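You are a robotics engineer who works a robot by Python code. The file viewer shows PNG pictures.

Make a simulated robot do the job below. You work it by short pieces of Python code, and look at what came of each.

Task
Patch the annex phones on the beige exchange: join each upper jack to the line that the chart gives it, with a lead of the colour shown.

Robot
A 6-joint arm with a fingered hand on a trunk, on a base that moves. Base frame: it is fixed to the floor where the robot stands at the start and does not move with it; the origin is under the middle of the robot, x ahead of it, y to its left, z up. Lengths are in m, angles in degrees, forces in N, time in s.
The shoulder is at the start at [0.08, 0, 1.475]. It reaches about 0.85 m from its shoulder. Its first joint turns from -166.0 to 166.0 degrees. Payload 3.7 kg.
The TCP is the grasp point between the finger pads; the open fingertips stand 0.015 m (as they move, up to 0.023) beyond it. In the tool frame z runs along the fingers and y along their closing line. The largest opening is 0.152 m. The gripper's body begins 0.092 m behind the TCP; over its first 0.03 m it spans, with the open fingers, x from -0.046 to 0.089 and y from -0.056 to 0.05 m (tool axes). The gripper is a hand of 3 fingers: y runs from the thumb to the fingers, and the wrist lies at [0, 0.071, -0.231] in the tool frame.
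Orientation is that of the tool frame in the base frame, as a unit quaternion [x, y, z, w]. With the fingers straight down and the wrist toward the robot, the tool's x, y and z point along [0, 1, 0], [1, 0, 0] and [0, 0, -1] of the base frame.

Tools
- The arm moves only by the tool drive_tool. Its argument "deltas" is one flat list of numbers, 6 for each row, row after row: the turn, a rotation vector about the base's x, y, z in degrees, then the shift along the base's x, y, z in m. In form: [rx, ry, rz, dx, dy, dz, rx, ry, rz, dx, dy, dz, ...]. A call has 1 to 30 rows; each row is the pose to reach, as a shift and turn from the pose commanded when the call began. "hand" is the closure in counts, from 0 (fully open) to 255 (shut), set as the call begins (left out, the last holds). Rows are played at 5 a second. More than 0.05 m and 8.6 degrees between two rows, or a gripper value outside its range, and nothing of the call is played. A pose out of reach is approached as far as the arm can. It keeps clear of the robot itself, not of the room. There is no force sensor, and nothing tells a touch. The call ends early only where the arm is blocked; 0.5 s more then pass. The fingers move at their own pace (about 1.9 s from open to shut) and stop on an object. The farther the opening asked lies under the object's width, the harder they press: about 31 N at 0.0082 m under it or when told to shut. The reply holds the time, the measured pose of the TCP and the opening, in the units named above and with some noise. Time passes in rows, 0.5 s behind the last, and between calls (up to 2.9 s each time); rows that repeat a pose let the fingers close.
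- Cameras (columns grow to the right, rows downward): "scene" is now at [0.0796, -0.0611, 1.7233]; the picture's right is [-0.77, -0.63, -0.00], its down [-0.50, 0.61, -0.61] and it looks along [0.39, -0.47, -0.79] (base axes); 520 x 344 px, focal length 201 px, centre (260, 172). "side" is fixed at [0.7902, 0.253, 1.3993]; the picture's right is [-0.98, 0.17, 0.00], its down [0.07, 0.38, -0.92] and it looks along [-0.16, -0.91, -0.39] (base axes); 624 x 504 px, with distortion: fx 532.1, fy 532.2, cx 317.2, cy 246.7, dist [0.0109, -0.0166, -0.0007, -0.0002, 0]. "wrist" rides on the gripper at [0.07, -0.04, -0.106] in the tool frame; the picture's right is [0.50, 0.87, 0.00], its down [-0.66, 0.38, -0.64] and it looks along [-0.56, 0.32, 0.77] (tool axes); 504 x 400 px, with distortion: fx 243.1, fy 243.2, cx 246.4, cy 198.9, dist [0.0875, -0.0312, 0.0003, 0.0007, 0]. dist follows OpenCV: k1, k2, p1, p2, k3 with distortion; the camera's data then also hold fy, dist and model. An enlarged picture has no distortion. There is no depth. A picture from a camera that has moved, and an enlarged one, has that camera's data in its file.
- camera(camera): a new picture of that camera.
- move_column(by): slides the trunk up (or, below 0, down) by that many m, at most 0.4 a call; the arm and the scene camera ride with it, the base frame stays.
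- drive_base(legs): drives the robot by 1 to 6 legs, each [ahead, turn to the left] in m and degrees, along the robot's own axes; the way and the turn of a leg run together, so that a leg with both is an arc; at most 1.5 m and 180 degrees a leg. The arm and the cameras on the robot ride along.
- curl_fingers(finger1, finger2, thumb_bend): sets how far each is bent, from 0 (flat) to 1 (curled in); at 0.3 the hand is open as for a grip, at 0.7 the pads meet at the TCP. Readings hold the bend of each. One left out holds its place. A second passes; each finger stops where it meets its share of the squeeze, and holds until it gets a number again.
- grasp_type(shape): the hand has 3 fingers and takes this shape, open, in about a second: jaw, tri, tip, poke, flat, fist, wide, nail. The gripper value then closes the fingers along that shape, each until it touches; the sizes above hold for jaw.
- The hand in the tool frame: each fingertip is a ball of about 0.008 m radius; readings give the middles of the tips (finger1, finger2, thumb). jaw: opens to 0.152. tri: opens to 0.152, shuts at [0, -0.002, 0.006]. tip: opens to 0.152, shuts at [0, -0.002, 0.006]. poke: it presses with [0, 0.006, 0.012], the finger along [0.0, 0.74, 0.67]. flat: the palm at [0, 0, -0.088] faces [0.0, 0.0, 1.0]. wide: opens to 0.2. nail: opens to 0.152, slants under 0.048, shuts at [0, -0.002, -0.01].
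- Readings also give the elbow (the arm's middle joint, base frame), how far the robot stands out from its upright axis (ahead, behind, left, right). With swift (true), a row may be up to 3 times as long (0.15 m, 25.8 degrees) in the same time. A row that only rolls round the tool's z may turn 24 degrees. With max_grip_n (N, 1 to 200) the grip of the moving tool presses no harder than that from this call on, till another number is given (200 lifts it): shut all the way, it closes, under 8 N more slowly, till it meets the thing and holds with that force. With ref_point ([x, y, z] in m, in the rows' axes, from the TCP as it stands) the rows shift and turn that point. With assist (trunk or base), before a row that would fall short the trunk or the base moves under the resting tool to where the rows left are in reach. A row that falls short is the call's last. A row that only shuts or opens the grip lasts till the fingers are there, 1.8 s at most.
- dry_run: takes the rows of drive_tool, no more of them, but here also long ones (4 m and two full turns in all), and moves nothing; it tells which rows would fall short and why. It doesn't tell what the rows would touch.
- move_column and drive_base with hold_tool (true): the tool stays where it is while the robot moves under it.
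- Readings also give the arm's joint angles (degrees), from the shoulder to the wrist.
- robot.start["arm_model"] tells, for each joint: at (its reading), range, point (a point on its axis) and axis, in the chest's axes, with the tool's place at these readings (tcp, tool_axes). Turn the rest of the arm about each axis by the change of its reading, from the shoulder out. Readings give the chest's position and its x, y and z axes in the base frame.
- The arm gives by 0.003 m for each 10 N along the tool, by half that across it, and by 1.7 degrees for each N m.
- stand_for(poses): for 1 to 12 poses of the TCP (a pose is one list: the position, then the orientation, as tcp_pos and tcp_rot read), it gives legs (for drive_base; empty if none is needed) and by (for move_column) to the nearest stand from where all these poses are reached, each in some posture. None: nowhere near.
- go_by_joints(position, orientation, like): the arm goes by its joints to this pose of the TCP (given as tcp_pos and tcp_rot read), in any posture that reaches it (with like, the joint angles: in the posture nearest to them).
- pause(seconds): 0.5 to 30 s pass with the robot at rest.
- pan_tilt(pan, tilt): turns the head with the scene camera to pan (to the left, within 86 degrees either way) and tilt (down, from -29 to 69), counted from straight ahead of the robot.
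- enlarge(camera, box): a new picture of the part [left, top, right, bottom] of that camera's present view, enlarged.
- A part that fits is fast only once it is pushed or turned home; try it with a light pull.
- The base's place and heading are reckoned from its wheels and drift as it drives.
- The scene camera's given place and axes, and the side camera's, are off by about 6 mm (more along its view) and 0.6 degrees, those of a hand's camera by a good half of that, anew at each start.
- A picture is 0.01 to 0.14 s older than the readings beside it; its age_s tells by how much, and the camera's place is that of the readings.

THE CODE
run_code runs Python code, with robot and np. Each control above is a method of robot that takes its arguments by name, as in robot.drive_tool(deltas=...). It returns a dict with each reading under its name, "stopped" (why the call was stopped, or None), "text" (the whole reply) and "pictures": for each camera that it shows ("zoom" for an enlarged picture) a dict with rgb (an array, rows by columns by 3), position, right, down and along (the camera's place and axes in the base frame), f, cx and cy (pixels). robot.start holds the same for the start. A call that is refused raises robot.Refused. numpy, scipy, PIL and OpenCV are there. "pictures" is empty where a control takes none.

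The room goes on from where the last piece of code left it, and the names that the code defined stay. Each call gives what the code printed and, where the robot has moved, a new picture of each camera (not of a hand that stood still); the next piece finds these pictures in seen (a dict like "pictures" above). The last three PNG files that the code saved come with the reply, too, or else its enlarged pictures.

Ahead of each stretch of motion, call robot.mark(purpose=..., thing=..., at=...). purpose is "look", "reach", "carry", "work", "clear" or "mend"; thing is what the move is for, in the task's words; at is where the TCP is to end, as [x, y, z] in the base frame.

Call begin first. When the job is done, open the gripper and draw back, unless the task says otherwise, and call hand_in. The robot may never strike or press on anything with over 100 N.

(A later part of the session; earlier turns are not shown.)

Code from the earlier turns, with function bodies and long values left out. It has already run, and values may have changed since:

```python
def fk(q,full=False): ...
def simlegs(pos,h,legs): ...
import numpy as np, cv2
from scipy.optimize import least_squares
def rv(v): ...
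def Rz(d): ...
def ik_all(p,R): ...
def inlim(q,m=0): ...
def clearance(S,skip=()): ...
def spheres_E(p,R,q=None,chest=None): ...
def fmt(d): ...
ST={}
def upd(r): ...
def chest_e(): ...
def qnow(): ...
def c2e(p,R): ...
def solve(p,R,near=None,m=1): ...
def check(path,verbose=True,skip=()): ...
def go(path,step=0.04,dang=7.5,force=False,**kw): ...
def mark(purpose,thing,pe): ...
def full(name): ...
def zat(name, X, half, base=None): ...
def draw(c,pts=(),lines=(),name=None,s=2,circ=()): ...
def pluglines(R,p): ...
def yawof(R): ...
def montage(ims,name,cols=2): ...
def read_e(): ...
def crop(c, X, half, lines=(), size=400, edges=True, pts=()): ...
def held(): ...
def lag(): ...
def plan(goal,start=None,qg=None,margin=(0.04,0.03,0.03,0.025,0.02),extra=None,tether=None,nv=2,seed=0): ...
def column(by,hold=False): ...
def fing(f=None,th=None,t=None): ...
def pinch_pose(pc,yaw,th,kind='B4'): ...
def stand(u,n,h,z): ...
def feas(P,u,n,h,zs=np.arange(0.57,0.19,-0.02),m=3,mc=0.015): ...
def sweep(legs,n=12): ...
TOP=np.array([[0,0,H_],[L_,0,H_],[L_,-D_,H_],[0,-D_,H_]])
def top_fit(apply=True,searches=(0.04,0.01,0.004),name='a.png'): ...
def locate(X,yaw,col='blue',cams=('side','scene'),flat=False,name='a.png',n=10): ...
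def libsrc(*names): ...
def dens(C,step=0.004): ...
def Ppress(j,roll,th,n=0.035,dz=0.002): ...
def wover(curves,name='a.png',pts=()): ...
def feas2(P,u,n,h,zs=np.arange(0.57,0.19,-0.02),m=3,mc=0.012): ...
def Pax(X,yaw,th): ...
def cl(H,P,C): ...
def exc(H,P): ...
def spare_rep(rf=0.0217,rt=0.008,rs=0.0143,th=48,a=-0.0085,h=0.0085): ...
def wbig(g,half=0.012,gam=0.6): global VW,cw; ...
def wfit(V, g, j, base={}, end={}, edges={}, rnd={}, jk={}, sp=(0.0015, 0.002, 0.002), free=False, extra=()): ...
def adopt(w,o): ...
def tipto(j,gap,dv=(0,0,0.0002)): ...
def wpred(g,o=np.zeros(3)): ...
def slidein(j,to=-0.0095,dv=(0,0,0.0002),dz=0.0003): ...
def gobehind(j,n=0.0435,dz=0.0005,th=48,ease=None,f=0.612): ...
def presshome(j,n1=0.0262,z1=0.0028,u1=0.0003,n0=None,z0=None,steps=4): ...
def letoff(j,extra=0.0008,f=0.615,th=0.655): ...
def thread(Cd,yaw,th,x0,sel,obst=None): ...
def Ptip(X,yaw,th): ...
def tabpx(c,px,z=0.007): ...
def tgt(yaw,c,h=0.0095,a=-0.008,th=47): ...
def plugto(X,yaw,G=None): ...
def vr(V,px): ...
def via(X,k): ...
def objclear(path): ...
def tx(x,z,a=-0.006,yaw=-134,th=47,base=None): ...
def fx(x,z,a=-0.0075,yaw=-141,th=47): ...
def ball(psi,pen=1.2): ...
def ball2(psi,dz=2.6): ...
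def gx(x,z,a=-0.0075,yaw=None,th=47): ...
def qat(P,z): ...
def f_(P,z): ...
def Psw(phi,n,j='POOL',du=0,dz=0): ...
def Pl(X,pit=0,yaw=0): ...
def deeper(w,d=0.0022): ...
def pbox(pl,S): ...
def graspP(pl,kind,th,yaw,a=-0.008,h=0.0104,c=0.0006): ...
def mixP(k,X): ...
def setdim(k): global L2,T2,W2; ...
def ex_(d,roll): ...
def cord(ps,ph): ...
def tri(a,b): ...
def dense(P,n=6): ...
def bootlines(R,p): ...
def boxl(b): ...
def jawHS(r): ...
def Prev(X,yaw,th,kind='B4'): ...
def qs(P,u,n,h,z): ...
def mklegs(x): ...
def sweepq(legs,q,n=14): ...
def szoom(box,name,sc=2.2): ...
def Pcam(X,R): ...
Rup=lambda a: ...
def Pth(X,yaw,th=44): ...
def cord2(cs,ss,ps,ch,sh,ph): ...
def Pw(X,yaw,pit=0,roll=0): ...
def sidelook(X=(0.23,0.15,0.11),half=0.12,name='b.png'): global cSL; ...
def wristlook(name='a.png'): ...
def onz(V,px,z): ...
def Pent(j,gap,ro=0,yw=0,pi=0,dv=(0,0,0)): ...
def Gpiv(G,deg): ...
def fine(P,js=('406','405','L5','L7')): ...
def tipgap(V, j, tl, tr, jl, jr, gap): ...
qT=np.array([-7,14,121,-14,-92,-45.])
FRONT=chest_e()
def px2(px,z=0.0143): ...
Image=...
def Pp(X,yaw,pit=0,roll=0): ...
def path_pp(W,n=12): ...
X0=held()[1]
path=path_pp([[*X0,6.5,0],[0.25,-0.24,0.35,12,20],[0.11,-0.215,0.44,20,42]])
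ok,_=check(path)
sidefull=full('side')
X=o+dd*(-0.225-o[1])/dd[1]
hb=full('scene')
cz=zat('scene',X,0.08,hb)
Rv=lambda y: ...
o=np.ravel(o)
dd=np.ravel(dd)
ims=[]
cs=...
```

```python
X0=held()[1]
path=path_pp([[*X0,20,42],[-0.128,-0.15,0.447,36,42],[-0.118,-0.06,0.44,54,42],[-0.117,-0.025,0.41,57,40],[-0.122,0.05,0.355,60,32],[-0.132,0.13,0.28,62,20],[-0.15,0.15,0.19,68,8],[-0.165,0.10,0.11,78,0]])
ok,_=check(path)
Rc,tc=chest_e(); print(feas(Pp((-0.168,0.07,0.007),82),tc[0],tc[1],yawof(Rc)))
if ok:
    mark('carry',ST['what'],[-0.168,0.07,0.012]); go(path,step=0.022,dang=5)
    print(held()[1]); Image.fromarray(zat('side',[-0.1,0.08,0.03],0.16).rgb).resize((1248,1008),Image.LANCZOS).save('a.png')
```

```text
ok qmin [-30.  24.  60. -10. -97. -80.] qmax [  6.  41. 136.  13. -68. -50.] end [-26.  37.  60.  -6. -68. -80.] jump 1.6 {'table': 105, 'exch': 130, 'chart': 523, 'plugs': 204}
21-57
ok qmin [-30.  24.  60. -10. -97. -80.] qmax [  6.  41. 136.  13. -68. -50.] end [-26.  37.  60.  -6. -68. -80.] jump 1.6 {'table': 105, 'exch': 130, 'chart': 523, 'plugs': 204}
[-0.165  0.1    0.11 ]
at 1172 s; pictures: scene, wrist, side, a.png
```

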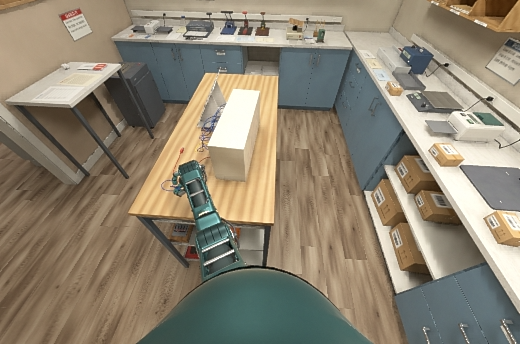

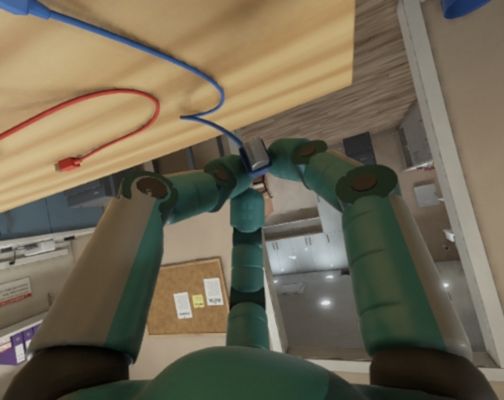

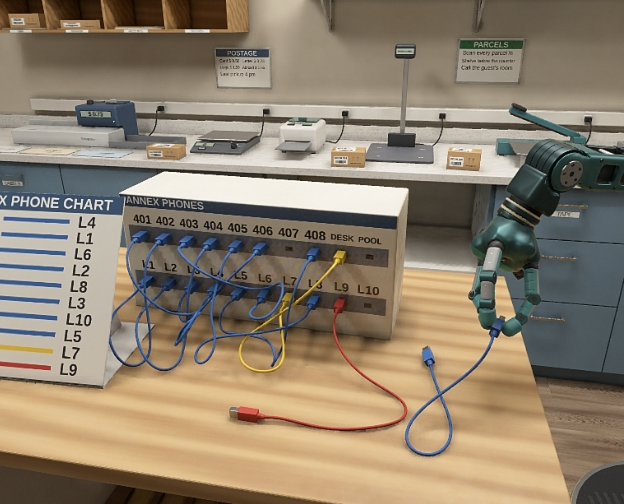

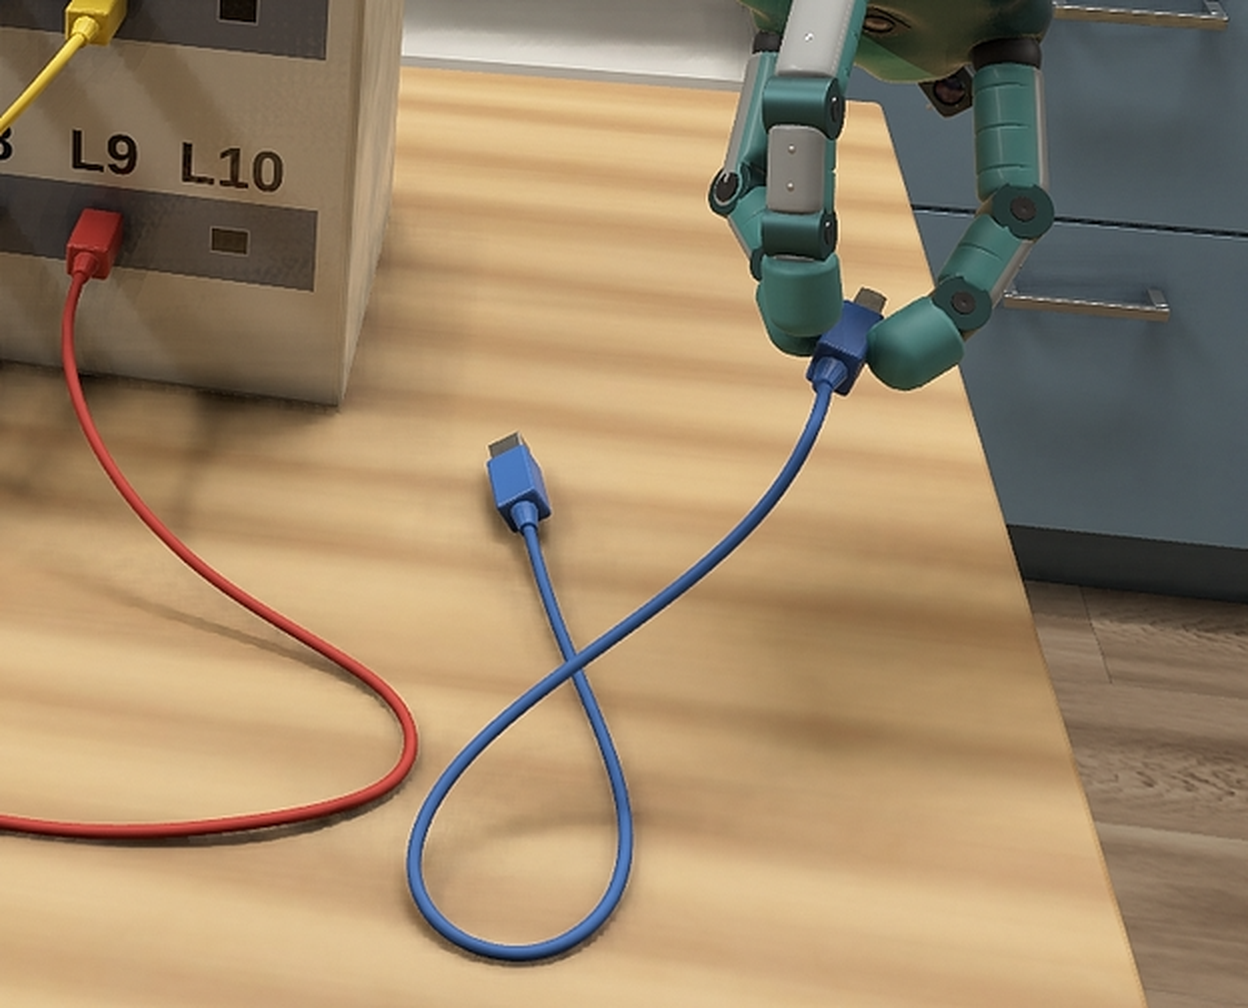

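```python
sidefull=full('side'); X2=tabpx(sidefull,(428.5,356.5),0.008); print(X2)
cs=zat('side',X2,0.03,sidefull); X1=held()[1]; c1=zat('side',X1,0.04,sidefull); ST['lastE']=[]
montage([crop(cs,X2,0.03,[],size=600),crop(c1,X1,0.04,pluglines(held()[0]@Rz(180),X1),size=600)],'a.png')
for ro in (0,30,45,60):
    for yw in (82,92):
        P=Pp((-0.168,0.06,0.016),yw,0,ro); q=solve(*P); print(ro,yw,feas(P,tc[0],tc[1],yawof(Rc)),None if q is None else q.round(),fmt(clearance(spheres_E(*P,q,chest_e()))))
```

```text
[-0.0665  0.0442  0.008 ]
0 82 21-57 [-21.  36.  41.  -2. -47. -88.] {'table': 11, 'exch': 123, 'chart': 545, 'plugs': 204}
0 92 21-55 [ -19.   45.   24.    8.  -39. -106.] {'table': 11, 'exch': 112, 'chart': 536, 'plugs': 194}
30 82 23-41 None {'table': -4, 'exch': 76, 'chart': 522, 'plugs': 169}
30 92 21-29 None {'table': -4, 'exch': 54, 'chart': 500, 'plugs': 144}
45 82   .   None {'table': -14, 'exch': 42, 'chart': 496, 'plugs': 139}
45 92   .   None {'table': -14, 'exch': 19, 'chart': 469, 'plugs': 112}
60 82   .   None {'table': -24, 'exch': 14, 'chart': 465, 'plugs': 121}
60 92   .   None {'table': -24, 'exch': -9, 'chart': 437, 'plugs': 91}
at 1172 s; pictures: a.png
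```

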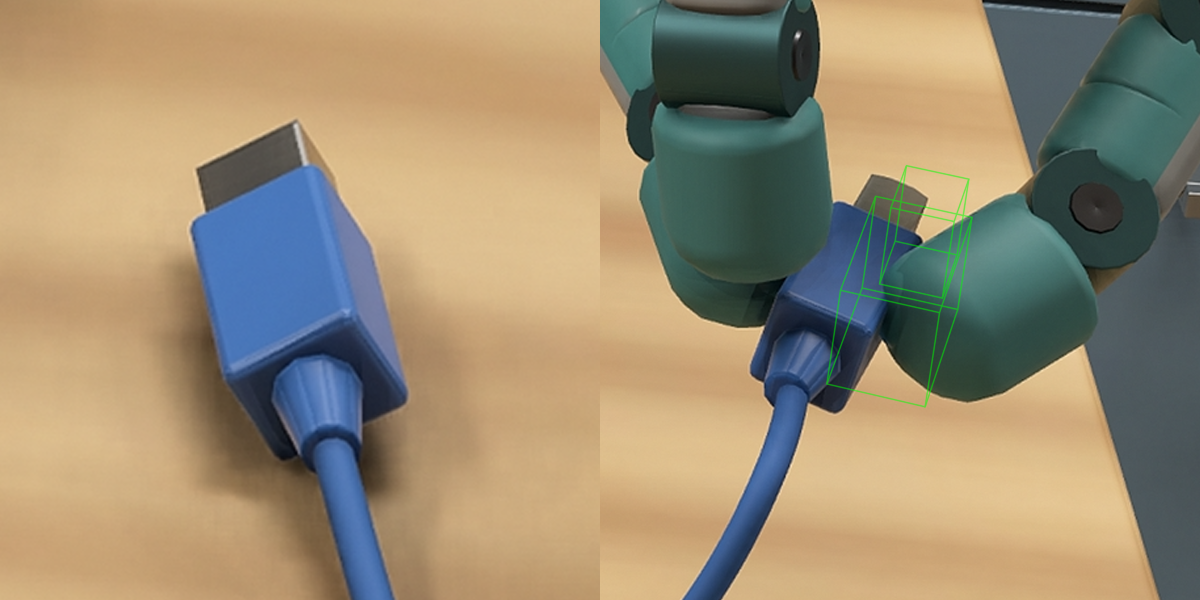

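```python
for ro in (10,15,20):
    for yw in (72,78):
        P=Pp((-0.168,0.06,0.013),yw,0,ro); print(ro,yw,feas(P,tc[0],tc[1],yawof(Rc)),fmt(clearance(spheres_E(*P,None,chest_e()))))
X0=held()[1]
path=path_pp([[*X0,78,0,0],[-0.168,0.075,0.112,75,0,15]])
ok,_=check(path)
if ok:
    go(path,step=0.02,dang=5); column(-0.08)
    sidefull=full('side'); X1=held()[1]; print(X1,chest_e()[1]); ST['lastE']=[]
    montage([crop(zat('side',X2,0.04,sidefull),X2,0.035,[],size=600),crop(zat('side',X1,0.04,sidefull),X1,0.04,pluglines(held()[0]@Rz(180),X1),size=600)],'a.png')
```

```text
10 72 27-57 {'table': 4, 'exch': 131, 'chart': 546, 'plugs': 205}
10 78 25-55 {'table': 4, 'exch': 125, 'chart': 545, 'plugs': 205}
15 72 27-55 {'table': 2, 'exch': 125, 'chart': 541, 'plugs': 200}
15 78 25-53 {'table': 2, 'exch': 116, 'chart': 539, 'plugs': 199}
20 72 27-53 {'table': 0, 'exch': 117, 'chart': 536, 'plugs': 194}
20 78 25-49 {'table': 0, 'exch': 107, 'chart': 535, 'plugs': 192}
ok qmin [-25.  37.  54.  -5. -75. -81.] qmax [-20.  41.  61.   5. -69. -80.] end [-20.  41.  54.   5. -75. -81.] jump 1.5 {'table': 101, 'exch': 121, 'chart': 534, 'plugs': 201}
ok qmin [-25.  37.  54.  -5. -75. -81.] qmax [-20.  41.  61.   5. -69. -80.] end [-20.  41.  54.   5. -75. -81.] jump 1.5 {'table': 101, 'exch': 121, 'chart': 534, 'plugs': 201}
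[-0.168  0.075  0.032] [-0.7164 -0.3202  0.4831]
at 1175 s; pictures: scene, wrist, side, a.png
```

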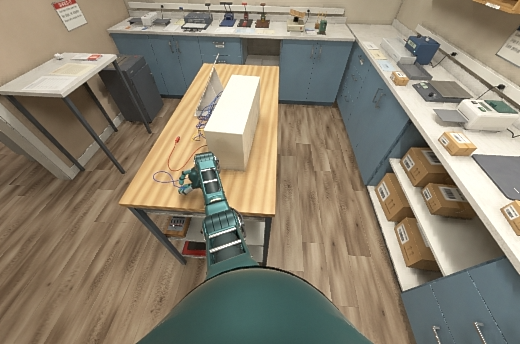

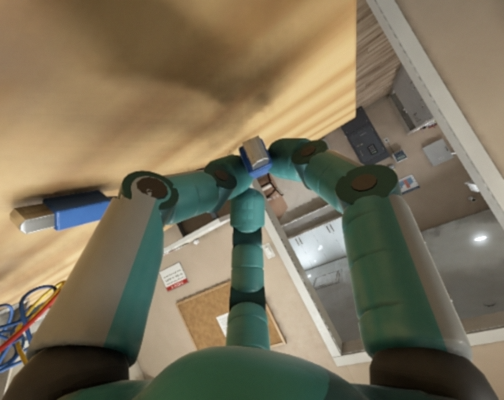

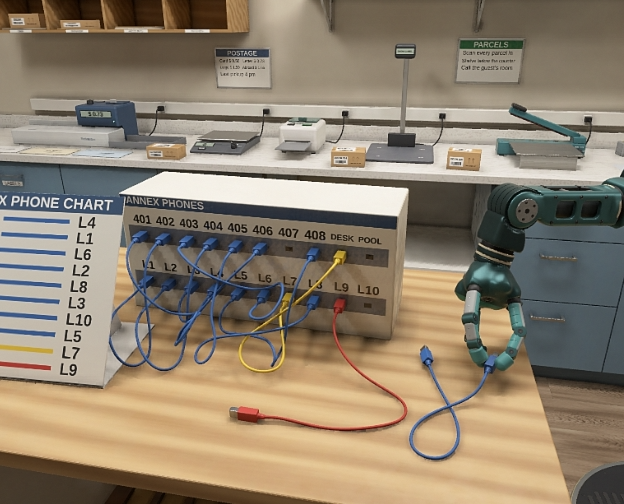

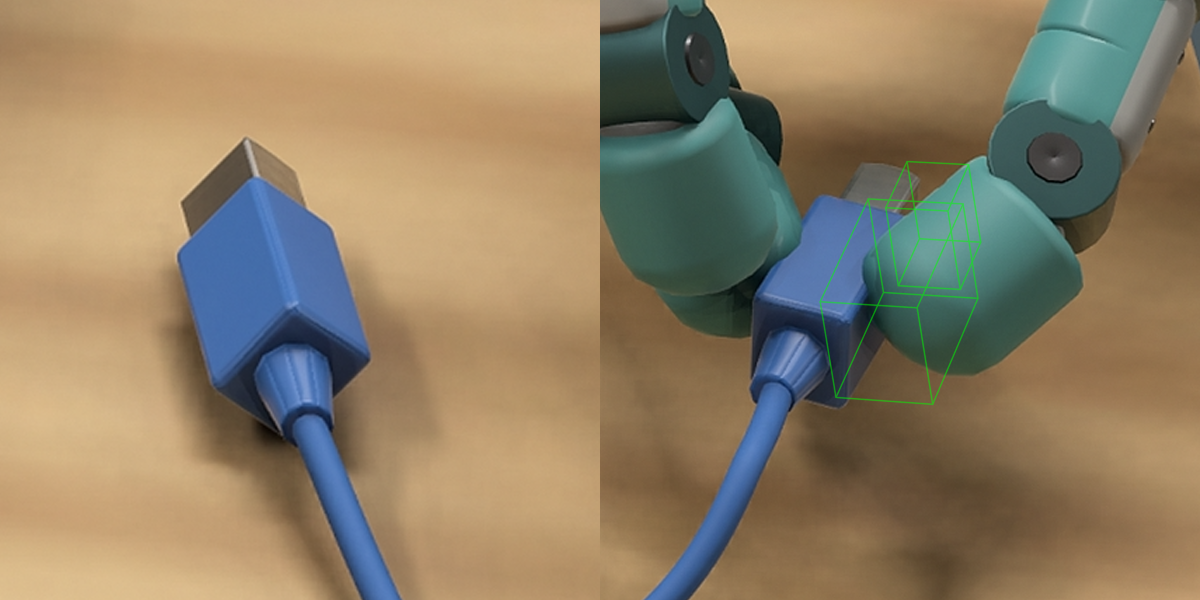

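```python
Rc,tc=chest_e(); print(qnow().round())
for ro in (45,52,60):
    for pit in (0,-12,-24):
        for yw in (50,60,70):
            P=Pp((-0.165,0.08,0.02),yw,pit,ro); q=solve(*P); c_=clearance(spheres_E(*P,q,chest_e()))
            print(ro,pit,yw,feas(P,tc[0],tc[1],yawof(Rc)),None if q is None else q.round(),round(1e3*c_['table']),round(1e3*c_['exch']))
```

```text
[-20.  42.  52.   5. -75. -81.]
45 0 50 29-49 [-15.  44.  37.  25. -75. -62.] -10 108
45 0 60 29-43 None -10 97
45 0 70 25-35 None -10 69
45 -12 50 35-45 None 0 105
45 -12 60 31-39 None 0 83
45 -12 70 21-23 None 0 60
45 -24 50 35-37 None 5 86
45 -24 60   .   None 5 66
45 -24 70   .   None 5 49
52 0 50 29-47 None -15 105
52 0 60 27-39 None -15 84
52 0 70 21-29 None -15 56
52 -12 50 33-43 None -4 98
52 -12 60 29-35 None -4 72
52 -12 70   .   None -4 47
52 -24 50 33-35 None 3 79
52 -24 60   .   None 3 57
52 -24 70   .   None 3 37
60 0 50 27-43 None -20 102
60 0 60 25-35 None -20 72
60 0 70   .   None -20 43
60 -12 50 31-39 None -9 90
60 -12 60 27-29 None -9 62
60 -12 70   .   None -9 36
60 -24 50 31-31 None 1 73
60 -24 60   .   None 1 49
60 -24 70   .   None 1 27
at 1175 s; pictures: none, as the robot has not moved
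```

```python
for y in (215,225,235): print(y,feas(pinch_pose([-0.165,0.08,0.0105],y,48),0.193,0.676,-86.8))
print('H2',[feas(pinch_pose([-0.066,0.044,0.0105],y,48),0.193,0.676,-86.8) for y in (275,290)])
print(feas(Pp((-0.165,0.075,0.025),52,-13,48),tc[0],tc[1],yawof(Rc)),fmt(clearance(spheres_E(*Pp((-0.165,0.075,0.025),52,-13,48),None,chest_e()))))
column(-0.09,hold=True); X0=held()[1]
path=path_pp([[*X0,75,0,15],[-0.166,0.075,0.031,61,-8,33],[-0.165,0.075,0.025,52,-13,48]])
ok,_=check(path)
if ok:
    go(path,step=0.02,dang=5); lag()
    sidefull=full('side'); X1=held()[1]; print(X1,chest_e()[1]); ST['lastE']=[]
    montage([crop(zat('side',X2,0.04,sidefull),X2,0.035,[],size=600),crop(zat('side',X1,0.04,sidefull),X1,0.04,pluglines(held()[0]@Rz(180),X1),size=600)],'a.png')
```

```text
215 33-53
225 31-55
235 31-55
H2 ['31-57', '29-55']
35-43 {'table': 4, 'exch': 96, 'chart': 516, 'plugs': 174}
ok qmin [ -20.   44.   43.    5. -102.  -78.] qmax [-15.  54.  68.  21. -94. -52.] end [ -15.   54.   43.   21. -101.  -52.] jump 1.9 {'table': 4, 'exch': 77, 'chart': 516, 'plugs': 174}
ok qmin [ -20.   44.   43.    5. -102.  -78.] qmax [-15.  54.  68.  21. -94. -52.] end [ -15.   54.   43.   21. -101.  -52.] jump 1.9 {'table': 4, 'exch': 77, 'chart': 516, 'plugs': 174}
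lag mm [ 3.6  2.2 -1.8] rot [-0.4  0.1  0.1] tips [[0.0184, 0.0099, 0.0088], [-0.0135, 0.0079, 0.0062], [0.0001, -0.0063, 0.0049]]
[-0.165  0.075  0.025] [-0.7171 -0.3205  0.3934]
at 1179 s; pictures: scene, wrist, side, a.png
```

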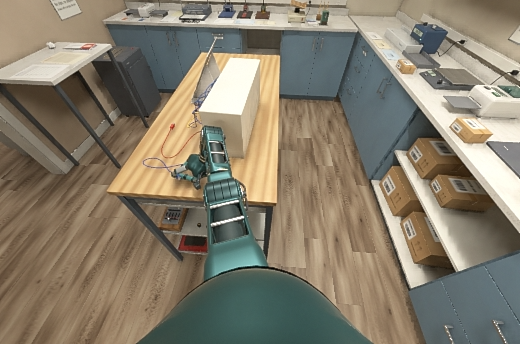

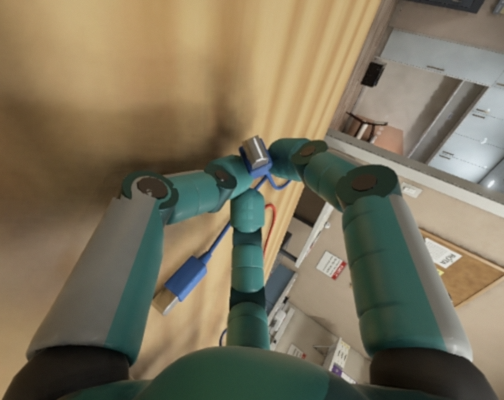

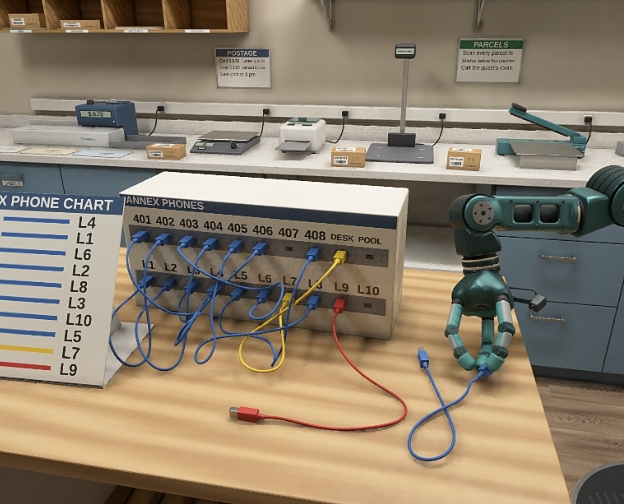

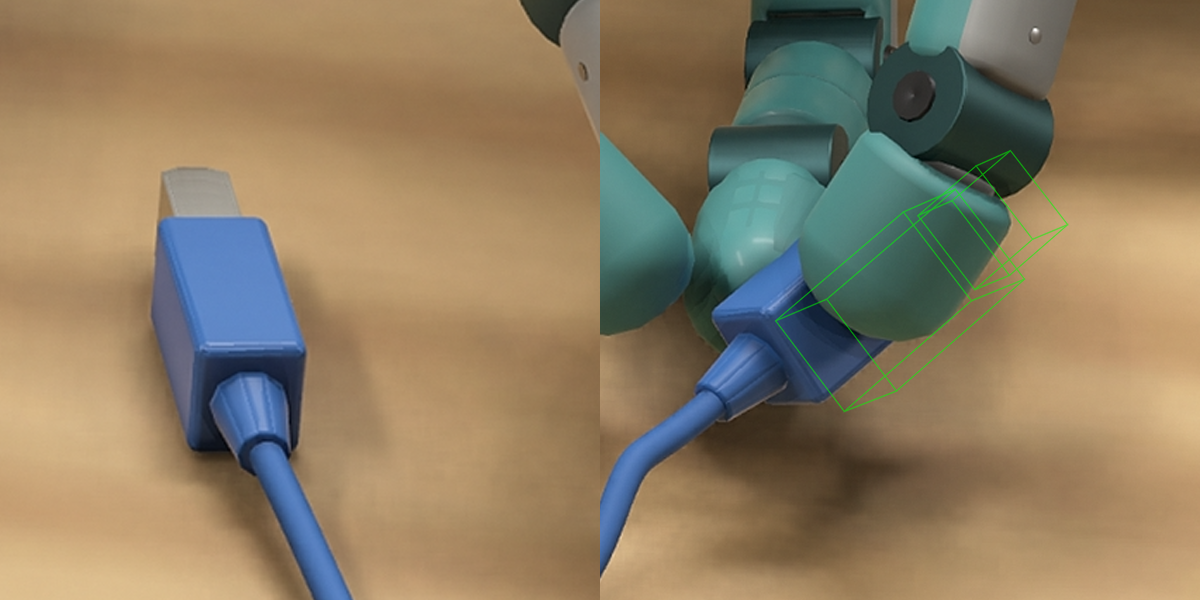

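```python
Rc,tc=chest_e()
best=None
for yw in (48,45,42,38):
    for pit in (-20,-16,-13):
        P=Pp((-0.165,0.075,0.028),yw,pit,61); q=solve(*P,m=2); c_=clearance(spheres_E(*P,q,chest_e()))
        print(yw,pit,None if q is None else q.round(),round(1e3*c_['table']),round(1e3*c_['exch']))
        if best is None and q is not None and q[2]>22 and c_['table']>0.0015: best=(yw,pit)
print(best)
if best:
    path=path_pp([[*held()[1],52,-13,48],[-0.165,0.075,0.028,best[0],best[1],61]]); go(path,step=0.02,dang=5)
    mark('clear',ST['what'],[-0.17,0.07,0.2]); fing(f=0.595,th=0.66)
    sidefull=full('side'); X1=held()[1]; ST['lastE']=[]
    montage([crop(zat('side',X2,0.04,sidefull),X2,0.035,[],size=600),crop(zat('side',X1,0.05,sidefull),X1,0.05,[],size=600)],'a.png')
```

```text
48 -20 [-13.  63.  18.  30. -96. -48.] 6 56
48 -16 [ -13.   56.   32.   32. -100.  -47.] 2 64
48 -13 [ -12.   53.   37.   33. -100.  -48.] 0 69
45 -20 [ -13.   56.   34.   31. -102.  -41.] 6 65
45 -16 [ -13.   52.   41.   32. -102.  -42.] 2 73
45 -13 [ -12.   49.   45.   34. -101.  -43.] 0 79
42 -20 [ -13.   52.   42.   32. -105.  -36.] 6 75
42 -16 [ -13.   49.   48.   33. -103.  -37.] 2 83
42 -13 [ -13.   46.   51.   34. -102.  -38.] 0 89
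38 -20 [ -14.   48.   50.   33. -106.  -30.] 6 87
38 -16 [ -13.   45.   55.   34. -104.  -31.] 2 96
38 -13 [ -13.   43.   58.   35. -102.  -33.] 0 103
(48, -16)
ok qmin [ -15.   54.   32.   22. -101.  -51.] qmax [ -13.   56.   42.   32. -100.  -47.] end [ -13.   56.   32.   32. -100.  -47.] jump 3.6 {'table': 2, 'exch': 64, 'chart': 515, 'plugs': 174}
at 1182 s; pictures: scene, wrist, side, a.png
```

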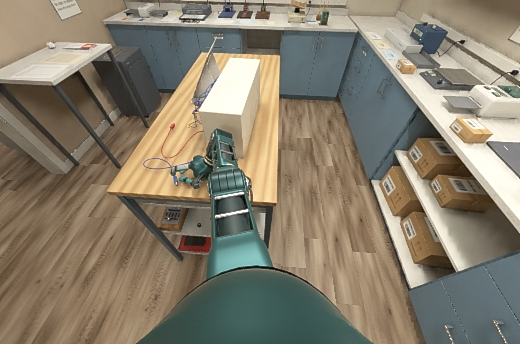

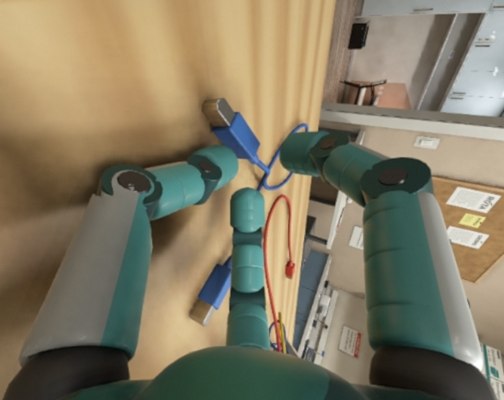

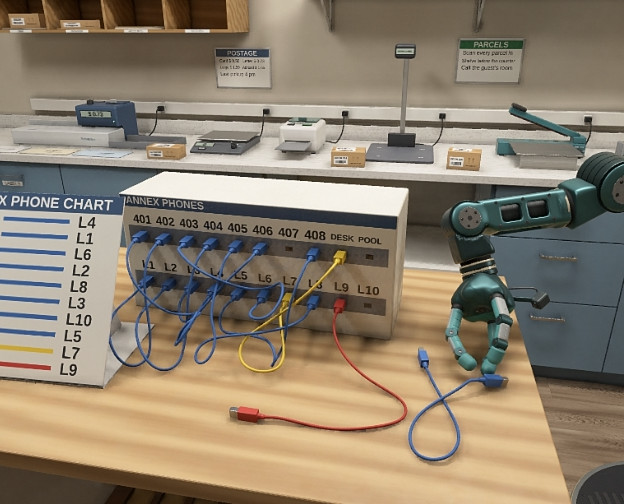

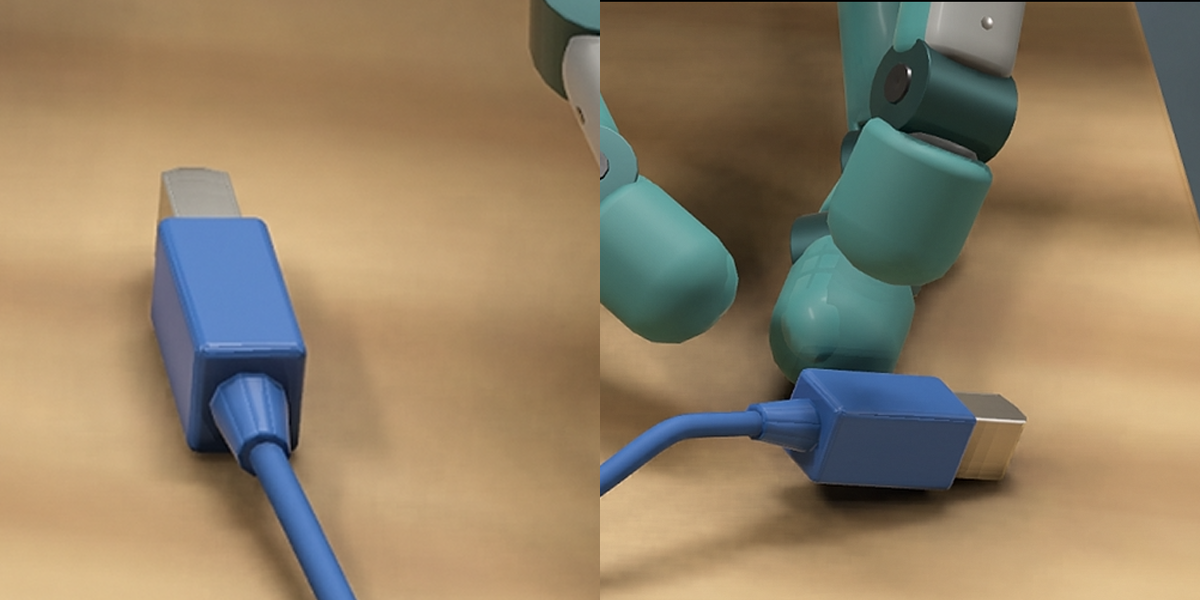

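```python
column(0.175); sidefull=full('side'); hb=full('scene')
XH1=tabpx(sidefull,(494,381.5),0.007); XH2=tabpx(sidefull,(423.5,355.5),0.007); print(XH1,XH2)
wH1=locate(XH1,200,cams=('side',),name='a.png',n=8); wH2=locate(XH2,283,cams=('side',),name='b.png',n=8)
for st in ((0.193,0.676),(0.26,0.69),(0.13,0.67)):
    print(st,[(y,feas(pinch_pose([wH1[1][0],wH1[1][1],0.0105],y,48),*st,-86.8)) for y in (190,195,200,205,210)])
print(qnow().round(),chest_e()[1],yawof(chest_e()[0]))
```

```text
[-0.1657  0.0841  0.007 ] [-0.0585  0.0418  0.007 ]
score 68.3 med 0.84 [-0.163   0.0851  0.0084] yaw -152.1 tilt [ 0.4 13.4 -0. ] off [[-0.0, -0.0, -0.3]]
score 68.4 med 0.36 [-0.0588  0.0526  0.0075] yaw -75.5 tilt [ 0.5  0.1 -0. ] off [[-0.0, -0.0, -0.1]]
(0.193, 0.676) [(190, '37-43'), (195, '37-45'), (200, '37-49'), (205, '37-49'), (210, '35-51')]
(0.26, 0.69) [(190, '23-27'), (195, '25-33'), (200, '27-37'), (205, '27-41'), (210, '25-43')]
(0.13, 0.67) [(190, '43-49'), (195, '43-51'), (200, '43-53'), (205, '41-55'), (210, '41-57')]
[-13.  59.  26.  31. -97. -49.] [-0.7173 -0.3205  0.5665] 8.11851454992817
at 1185 s; pictures: scene, wrist, side, a.png, b.png
```

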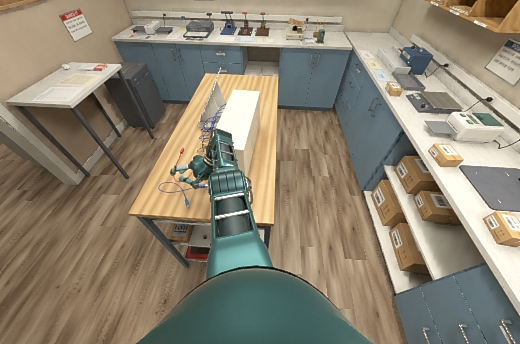

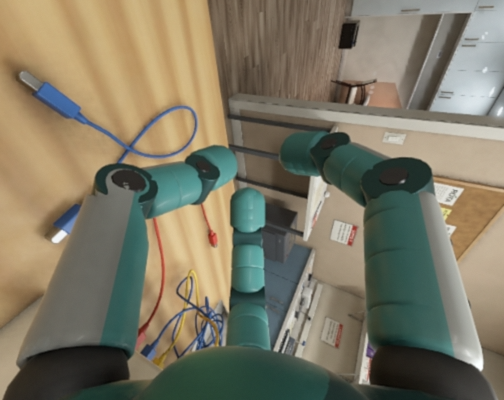

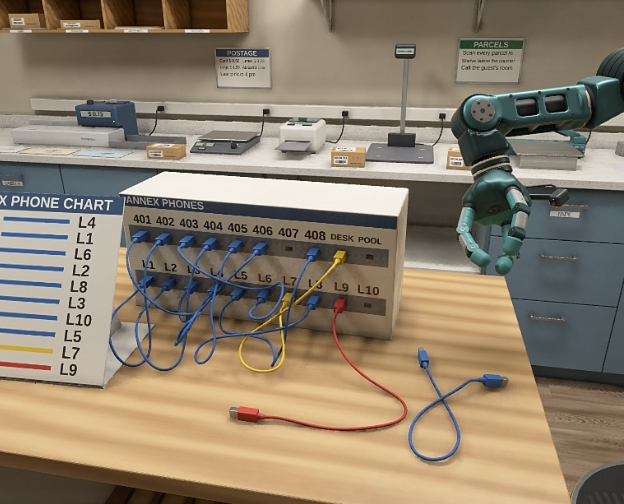

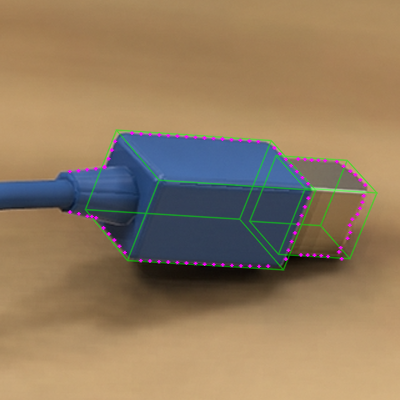

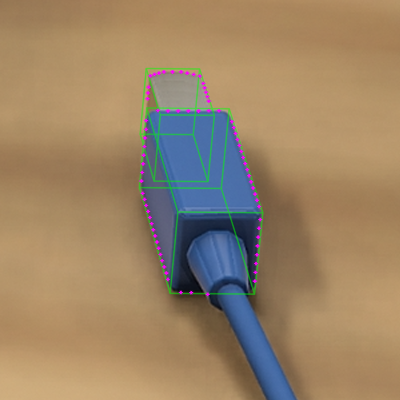

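```python
Rc,tc=chest_e(); h=yawof(Rc)
legs=[[0,86],[0.615,0],[0.743,-90.6],[0.415,0],[0.126,-90.3]]
for k in range(1,6): print(simlegs(tc[:2],h,legs[:k]))
Rc2,tc2=stand(0.193,0.676,-86.8,0.567); P=pinch_pose([wH1[1][0],wH1[1][1],0.04+0.14],204,48)
S=[q for q in ik_all(Rc2.T@(P[0]-tc2),Rc2.T@P[1]) if inlim(q,1)]; print([q.round() for q in S])
for q in (np.array(qT,float),np.array([20,18,116,25,-98,-140.]),np.array([-7,15,120,-5,-95,-20.])):
    print(q,fk(q)[0].round(2)); sweepq(legs,q)
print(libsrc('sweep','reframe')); print(FRONT)
```

```text
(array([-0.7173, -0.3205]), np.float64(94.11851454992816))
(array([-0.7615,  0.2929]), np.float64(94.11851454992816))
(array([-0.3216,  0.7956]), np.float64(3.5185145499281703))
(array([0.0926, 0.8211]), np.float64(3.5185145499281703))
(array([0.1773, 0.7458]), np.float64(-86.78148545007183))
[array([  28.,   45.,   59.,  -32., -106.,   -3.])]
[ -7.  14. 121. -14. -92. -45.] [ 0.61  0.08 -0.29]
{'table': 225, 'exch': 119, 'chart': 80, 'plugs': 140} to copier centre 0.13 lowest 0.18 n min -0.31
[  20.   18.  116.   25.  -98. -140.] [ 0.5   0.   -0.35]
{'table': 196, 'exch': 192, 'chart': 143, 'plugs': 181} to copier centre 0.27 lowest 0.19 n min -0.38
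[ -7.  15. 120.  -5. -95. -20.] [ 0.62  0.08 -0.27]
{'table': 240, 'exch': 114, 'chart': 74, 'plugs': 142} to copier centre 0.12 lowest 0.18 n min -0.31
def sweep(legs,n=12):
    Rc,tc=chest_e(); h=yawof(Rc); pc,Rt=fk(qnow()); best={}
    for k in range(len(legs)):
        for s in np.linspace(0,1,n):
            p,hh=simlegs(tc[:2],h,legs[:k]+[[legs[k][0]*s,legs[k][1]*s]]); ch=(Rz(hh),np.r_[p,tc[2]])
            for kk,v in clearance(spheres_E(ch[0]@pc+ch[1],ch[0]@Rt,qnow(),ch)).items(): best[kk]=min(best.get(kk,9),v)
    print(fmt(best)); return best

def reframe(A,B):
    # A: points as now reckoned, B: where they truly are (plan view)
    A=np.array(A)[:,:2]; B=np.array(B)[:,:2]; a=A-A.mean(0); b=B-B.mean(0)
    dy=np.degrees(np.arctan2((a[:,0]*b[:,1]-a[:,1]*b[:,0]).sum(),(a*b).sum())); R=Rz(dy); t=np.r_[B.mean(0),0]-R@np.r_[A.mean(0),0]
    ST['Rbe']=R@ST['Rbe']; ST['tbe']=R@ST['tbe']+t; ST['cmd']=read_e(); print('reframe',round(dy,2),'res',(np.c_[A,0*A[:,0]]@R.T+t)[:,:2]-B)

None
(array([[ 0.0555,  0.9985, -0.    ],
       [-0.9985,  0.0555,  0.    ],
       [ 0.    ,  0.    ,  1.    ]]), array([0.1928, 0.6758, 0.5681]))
at 1185 s; pictures: none, as the robot has not moved
```

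```python
for q in ([0,10,122,-30,-104,-3],[-15,10,122,-30,-104,-3],[-25,10,122,-25,-104,-10],[-30,8,120,-15,-100,-20],[-20,5,112,-20,-100,-10],[-35,5,112,-10,-100,-20]):
    q=np.array(q,float); print(q,fk(q)[0].round(2),c2e(*fk(q))[0].round(2),fmt(clearance(spheres_E(*c2e(*fk(q)),q,chest_e())))); sweepq(legs,q)
```

```text
[   0.   10.  122.  -30. -104.   -3.] [ 0.56 -0.11 -0.31] [-0.15 -0.36  0.26] {'table': 212, 'exch': 205, 'chart': 680, 'plugs': 387}
{'table': 208, 'exch': 145, 'chart': 120, 'plugs': 152} to copier centre 0.27 lowest 0.17 n min -0.37
[ -15.   10.  122.  -30. -104.   -3.] [ 0.57  0.01 -0.31] [-0.15 -0.23  0.26] {'table': 215, 'exch': 144, 'chart': 622, 'plugs': 306}
{'table': 208, 'exch': 144, 'chart': 101, 'plugs': 152} to copier centre 0.18 lowest 0.17 n min -0.31
[ -25.   10.  122.  -25. -104.  -10.] [ 0.56  0.13 -0.32] [-0.18 -0.11  0.24] {'table': 207, 'exch': 165, 'chart': 616, 'plugs': 282}
{'table': 204, 'exch': 165, 'chart': 84, 'plugs': 165} to copier centre 0.12 lowest 0.17 n min -0.31
[ -30.    8.  120.  -15. -100.  -20.] [ 0.52  0.22 -0.35] [-0.23 -0.03  0.21] {'table': 182, 'exch': 210, 'chart': 638, 'plugs': 298}
{'table': 178, 'exch': 210, 'chart': 82, 'plugs': 190} to copier centre 0.08 lowest 0.17 n min -0.31
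[ -20.    5.  112.  -20. -100.  -10.] [ 0.54  0.1  -0.43] [-0.2  -0.15  0.14] {'table': 112, 'exch': 177, 'chart': 649, 'plugs': 295}
{'table': 112, 'exch': 177, 'chart': 65, 'plugs': 157} to copier centre 0.15 lowest 0.11 n min -0.31
[ -35.    5.  112.  -10. -100.  -20.] [ 0.47  0.26 -0.44] [-0.29  0.    0.13] {'table': 123, 'exch': 265, 'chart': 691, 'plugs': 344}
{'table': 102, 'exch': 265, 'chart': 87, 'plugs': 232} to copier centre 0.09 lowest 0.1 n min -0.31
at 1185 s; pictures: none, as the robot has not moved
```

```python
qR=np.array([5,10,122,-30,-104,-3.]); sweepq(legs,qR)
path=plan(c2e(*fk(qR)),qg=qR); mark('reach',ST['what'],[wH1[1][0],wH1[1][1],0.012]); go(path)
upd(robot.drive_base(legs=legs[:4])); ST['cmd']=read_e(); print(ST['r']['stopped'],chest_e()[1],yawof(chest_e()[0]))
upd(robot.pan_tilt(pan=-86,tilt=50)); ST['cmd']=read_e()
b=full('scene'); im=draw(b,lines=[(TOP[i],TOP[(i+1)%4]) for i in range(4)],s=2.5); Image.fromarray(im).save('a.png')
```

```text
{'table': 208, 'exch': 148, 'chart': 124, 'plugs': 158} to copier centre 0.31 lowest 0.17 n min -0.41
plan len 0.49 clear(table,exch,chart,plugs,cables) [166.  67. 505. 168. 186.] mid [166.  67. 506. 168. 188.] tcp lo [-0.16 -0.4   0.19] hi [-0.1   0.07  0.26]
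ok qmin [ -12.   10.   35.  -30. -113.  -46.] qmax [   5.   55.  122.   31. -101.   -3.] end [   5.   10.  122.  -30. -104.   -3.] jump 9.0 {'table': 166, 'exch': 67, 'chart': 505, 'plugs': 168}
None [0.0668 0.863  0.5662] 4.753983230559865
at 1204 s; pictures: scene, wrist, side, a.png
```

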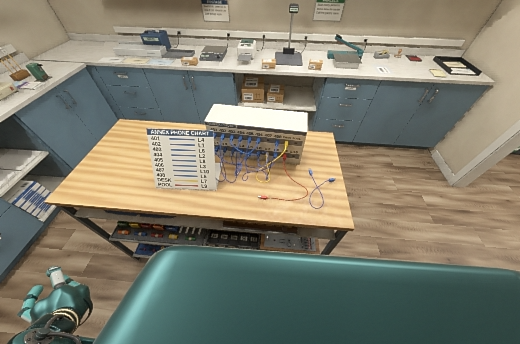

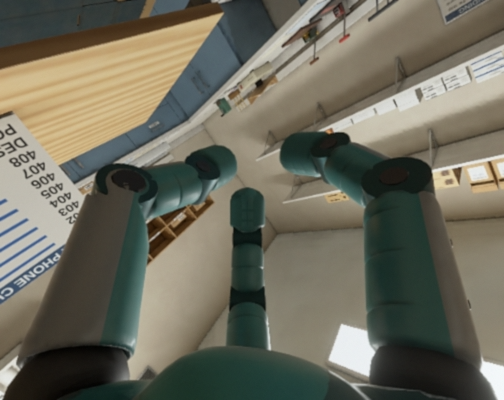

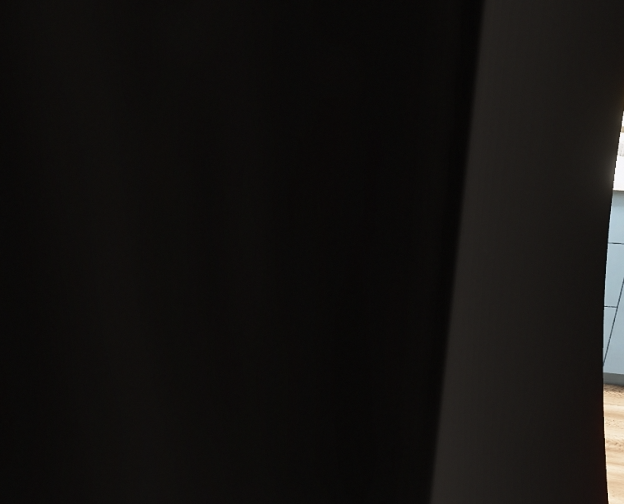

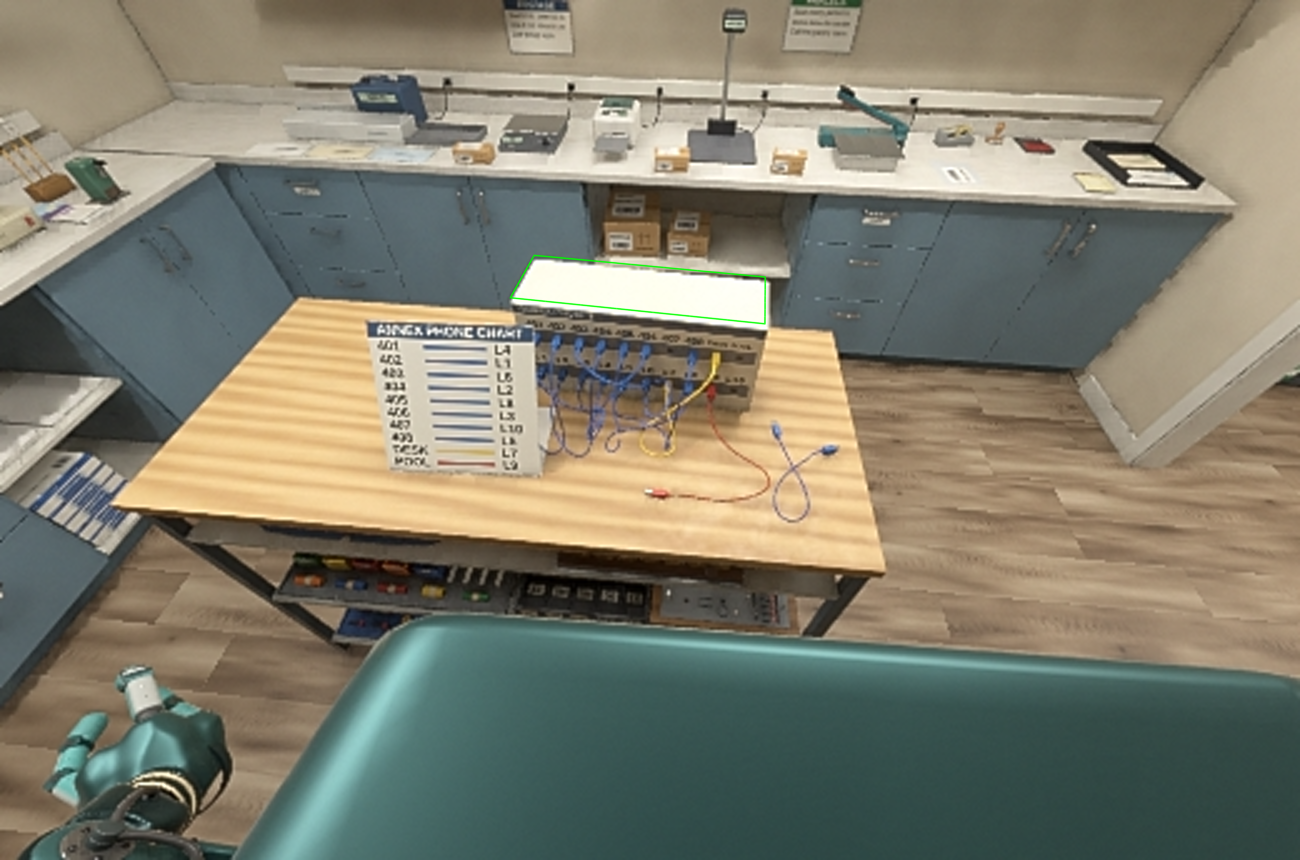

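```python
top_fit(name=None) if False else top_fit()
Rc,tc=chest_e(); h=yawof(Rc); t=-86.8-h
f=lambda x:simlegs(tc[:2],h,[[x[0],t],[x[1],0]])[0]-[0.19,0.679]
x=least_squares(f,[0.18,0.08]).x; lg=[[round(float(x[0]),3),round(float(t),1)],[round(float(x[1]),3),0]]; print(lg); sweep(lg)
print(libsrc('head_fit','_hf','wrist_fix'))
upd(robot.drive_base(legs=lg)); ST['cmd']=read_e(); print(ST['r']['stopped'],chest_e()[1],yawof(chest_e()[0]))
upd(robot.pan_tilt(pan=0,tilt=50)); ST['cmd']=read_e(); top_fit()
```

```text
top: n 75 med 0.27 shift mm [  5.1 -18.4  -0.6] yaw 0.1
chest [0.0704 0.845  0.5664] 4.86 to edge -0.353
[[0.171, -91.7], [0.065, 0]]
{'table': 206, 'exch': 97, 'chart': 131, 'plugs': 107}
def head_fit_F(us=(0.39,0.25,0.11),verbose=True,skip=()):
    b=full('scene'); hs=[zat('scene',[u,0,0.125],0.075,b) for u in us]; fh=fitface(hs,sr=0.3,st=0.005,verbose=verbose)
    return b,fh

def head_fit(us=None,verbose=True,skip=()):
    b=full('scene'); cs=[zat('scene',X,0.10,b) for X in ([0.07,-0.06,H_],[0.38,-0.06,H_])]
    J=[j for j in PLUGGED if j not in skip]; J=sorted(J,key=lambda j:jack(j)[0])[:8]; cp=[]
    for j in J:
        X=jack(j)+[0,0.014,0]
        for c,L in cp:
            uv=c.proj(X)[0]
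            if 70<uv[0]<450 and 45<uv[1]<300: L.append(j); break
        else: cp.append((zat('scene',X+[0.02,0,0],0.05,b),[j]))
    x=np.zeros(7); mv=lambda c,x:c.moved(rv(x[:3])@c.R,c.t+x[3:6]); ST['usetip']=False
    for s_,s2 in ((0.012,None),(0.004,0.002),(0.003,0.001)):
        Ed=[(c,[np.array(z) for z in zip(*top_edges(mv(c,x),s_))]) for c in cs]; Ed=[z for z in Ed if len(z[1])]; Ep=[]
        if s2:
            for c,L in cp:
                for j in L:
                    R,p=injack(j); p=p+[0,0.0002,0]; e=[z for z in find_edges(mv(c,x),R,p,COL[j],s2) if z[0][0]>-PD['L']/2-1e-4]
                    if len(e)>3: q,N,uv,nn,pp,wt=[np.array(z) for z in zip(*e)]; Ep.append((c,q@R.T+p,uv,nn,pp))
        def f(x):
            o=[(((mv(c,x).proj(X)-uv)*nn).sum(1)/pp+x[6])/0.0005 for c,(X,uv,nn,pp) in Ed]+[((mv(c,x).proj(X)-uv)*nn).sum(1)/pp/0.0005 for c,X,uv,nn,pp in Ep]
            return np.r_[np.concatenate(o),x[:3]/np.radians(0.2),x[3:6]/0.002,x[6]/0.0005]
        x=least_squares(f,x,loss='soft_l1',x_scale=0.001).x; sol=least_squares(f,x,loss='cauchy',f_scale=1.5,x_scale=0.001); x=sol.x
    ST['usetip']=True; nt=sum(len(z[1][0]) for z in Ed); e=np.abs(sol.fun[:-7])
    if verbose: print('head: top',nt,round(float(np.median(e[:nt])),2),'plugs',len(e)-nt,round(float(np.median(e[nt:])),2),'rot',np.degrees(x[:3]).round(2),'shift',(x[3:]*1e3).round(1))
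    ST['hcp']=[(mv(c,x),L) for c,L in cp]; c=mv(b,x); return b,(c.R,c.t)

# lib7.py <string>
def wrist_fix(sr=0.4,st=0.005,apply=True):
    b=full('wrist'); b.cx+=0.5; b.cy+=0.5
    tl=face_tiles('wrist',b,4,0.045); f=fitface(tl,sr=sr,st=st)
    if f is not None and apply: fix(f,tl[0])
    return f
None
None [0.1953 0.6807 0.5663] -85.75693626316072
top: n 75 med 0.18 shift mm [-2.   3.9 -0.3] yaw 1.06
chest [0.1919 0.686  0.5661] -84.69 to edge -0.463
at 1212 s; pictures: scene, wrist, side, a.png
```

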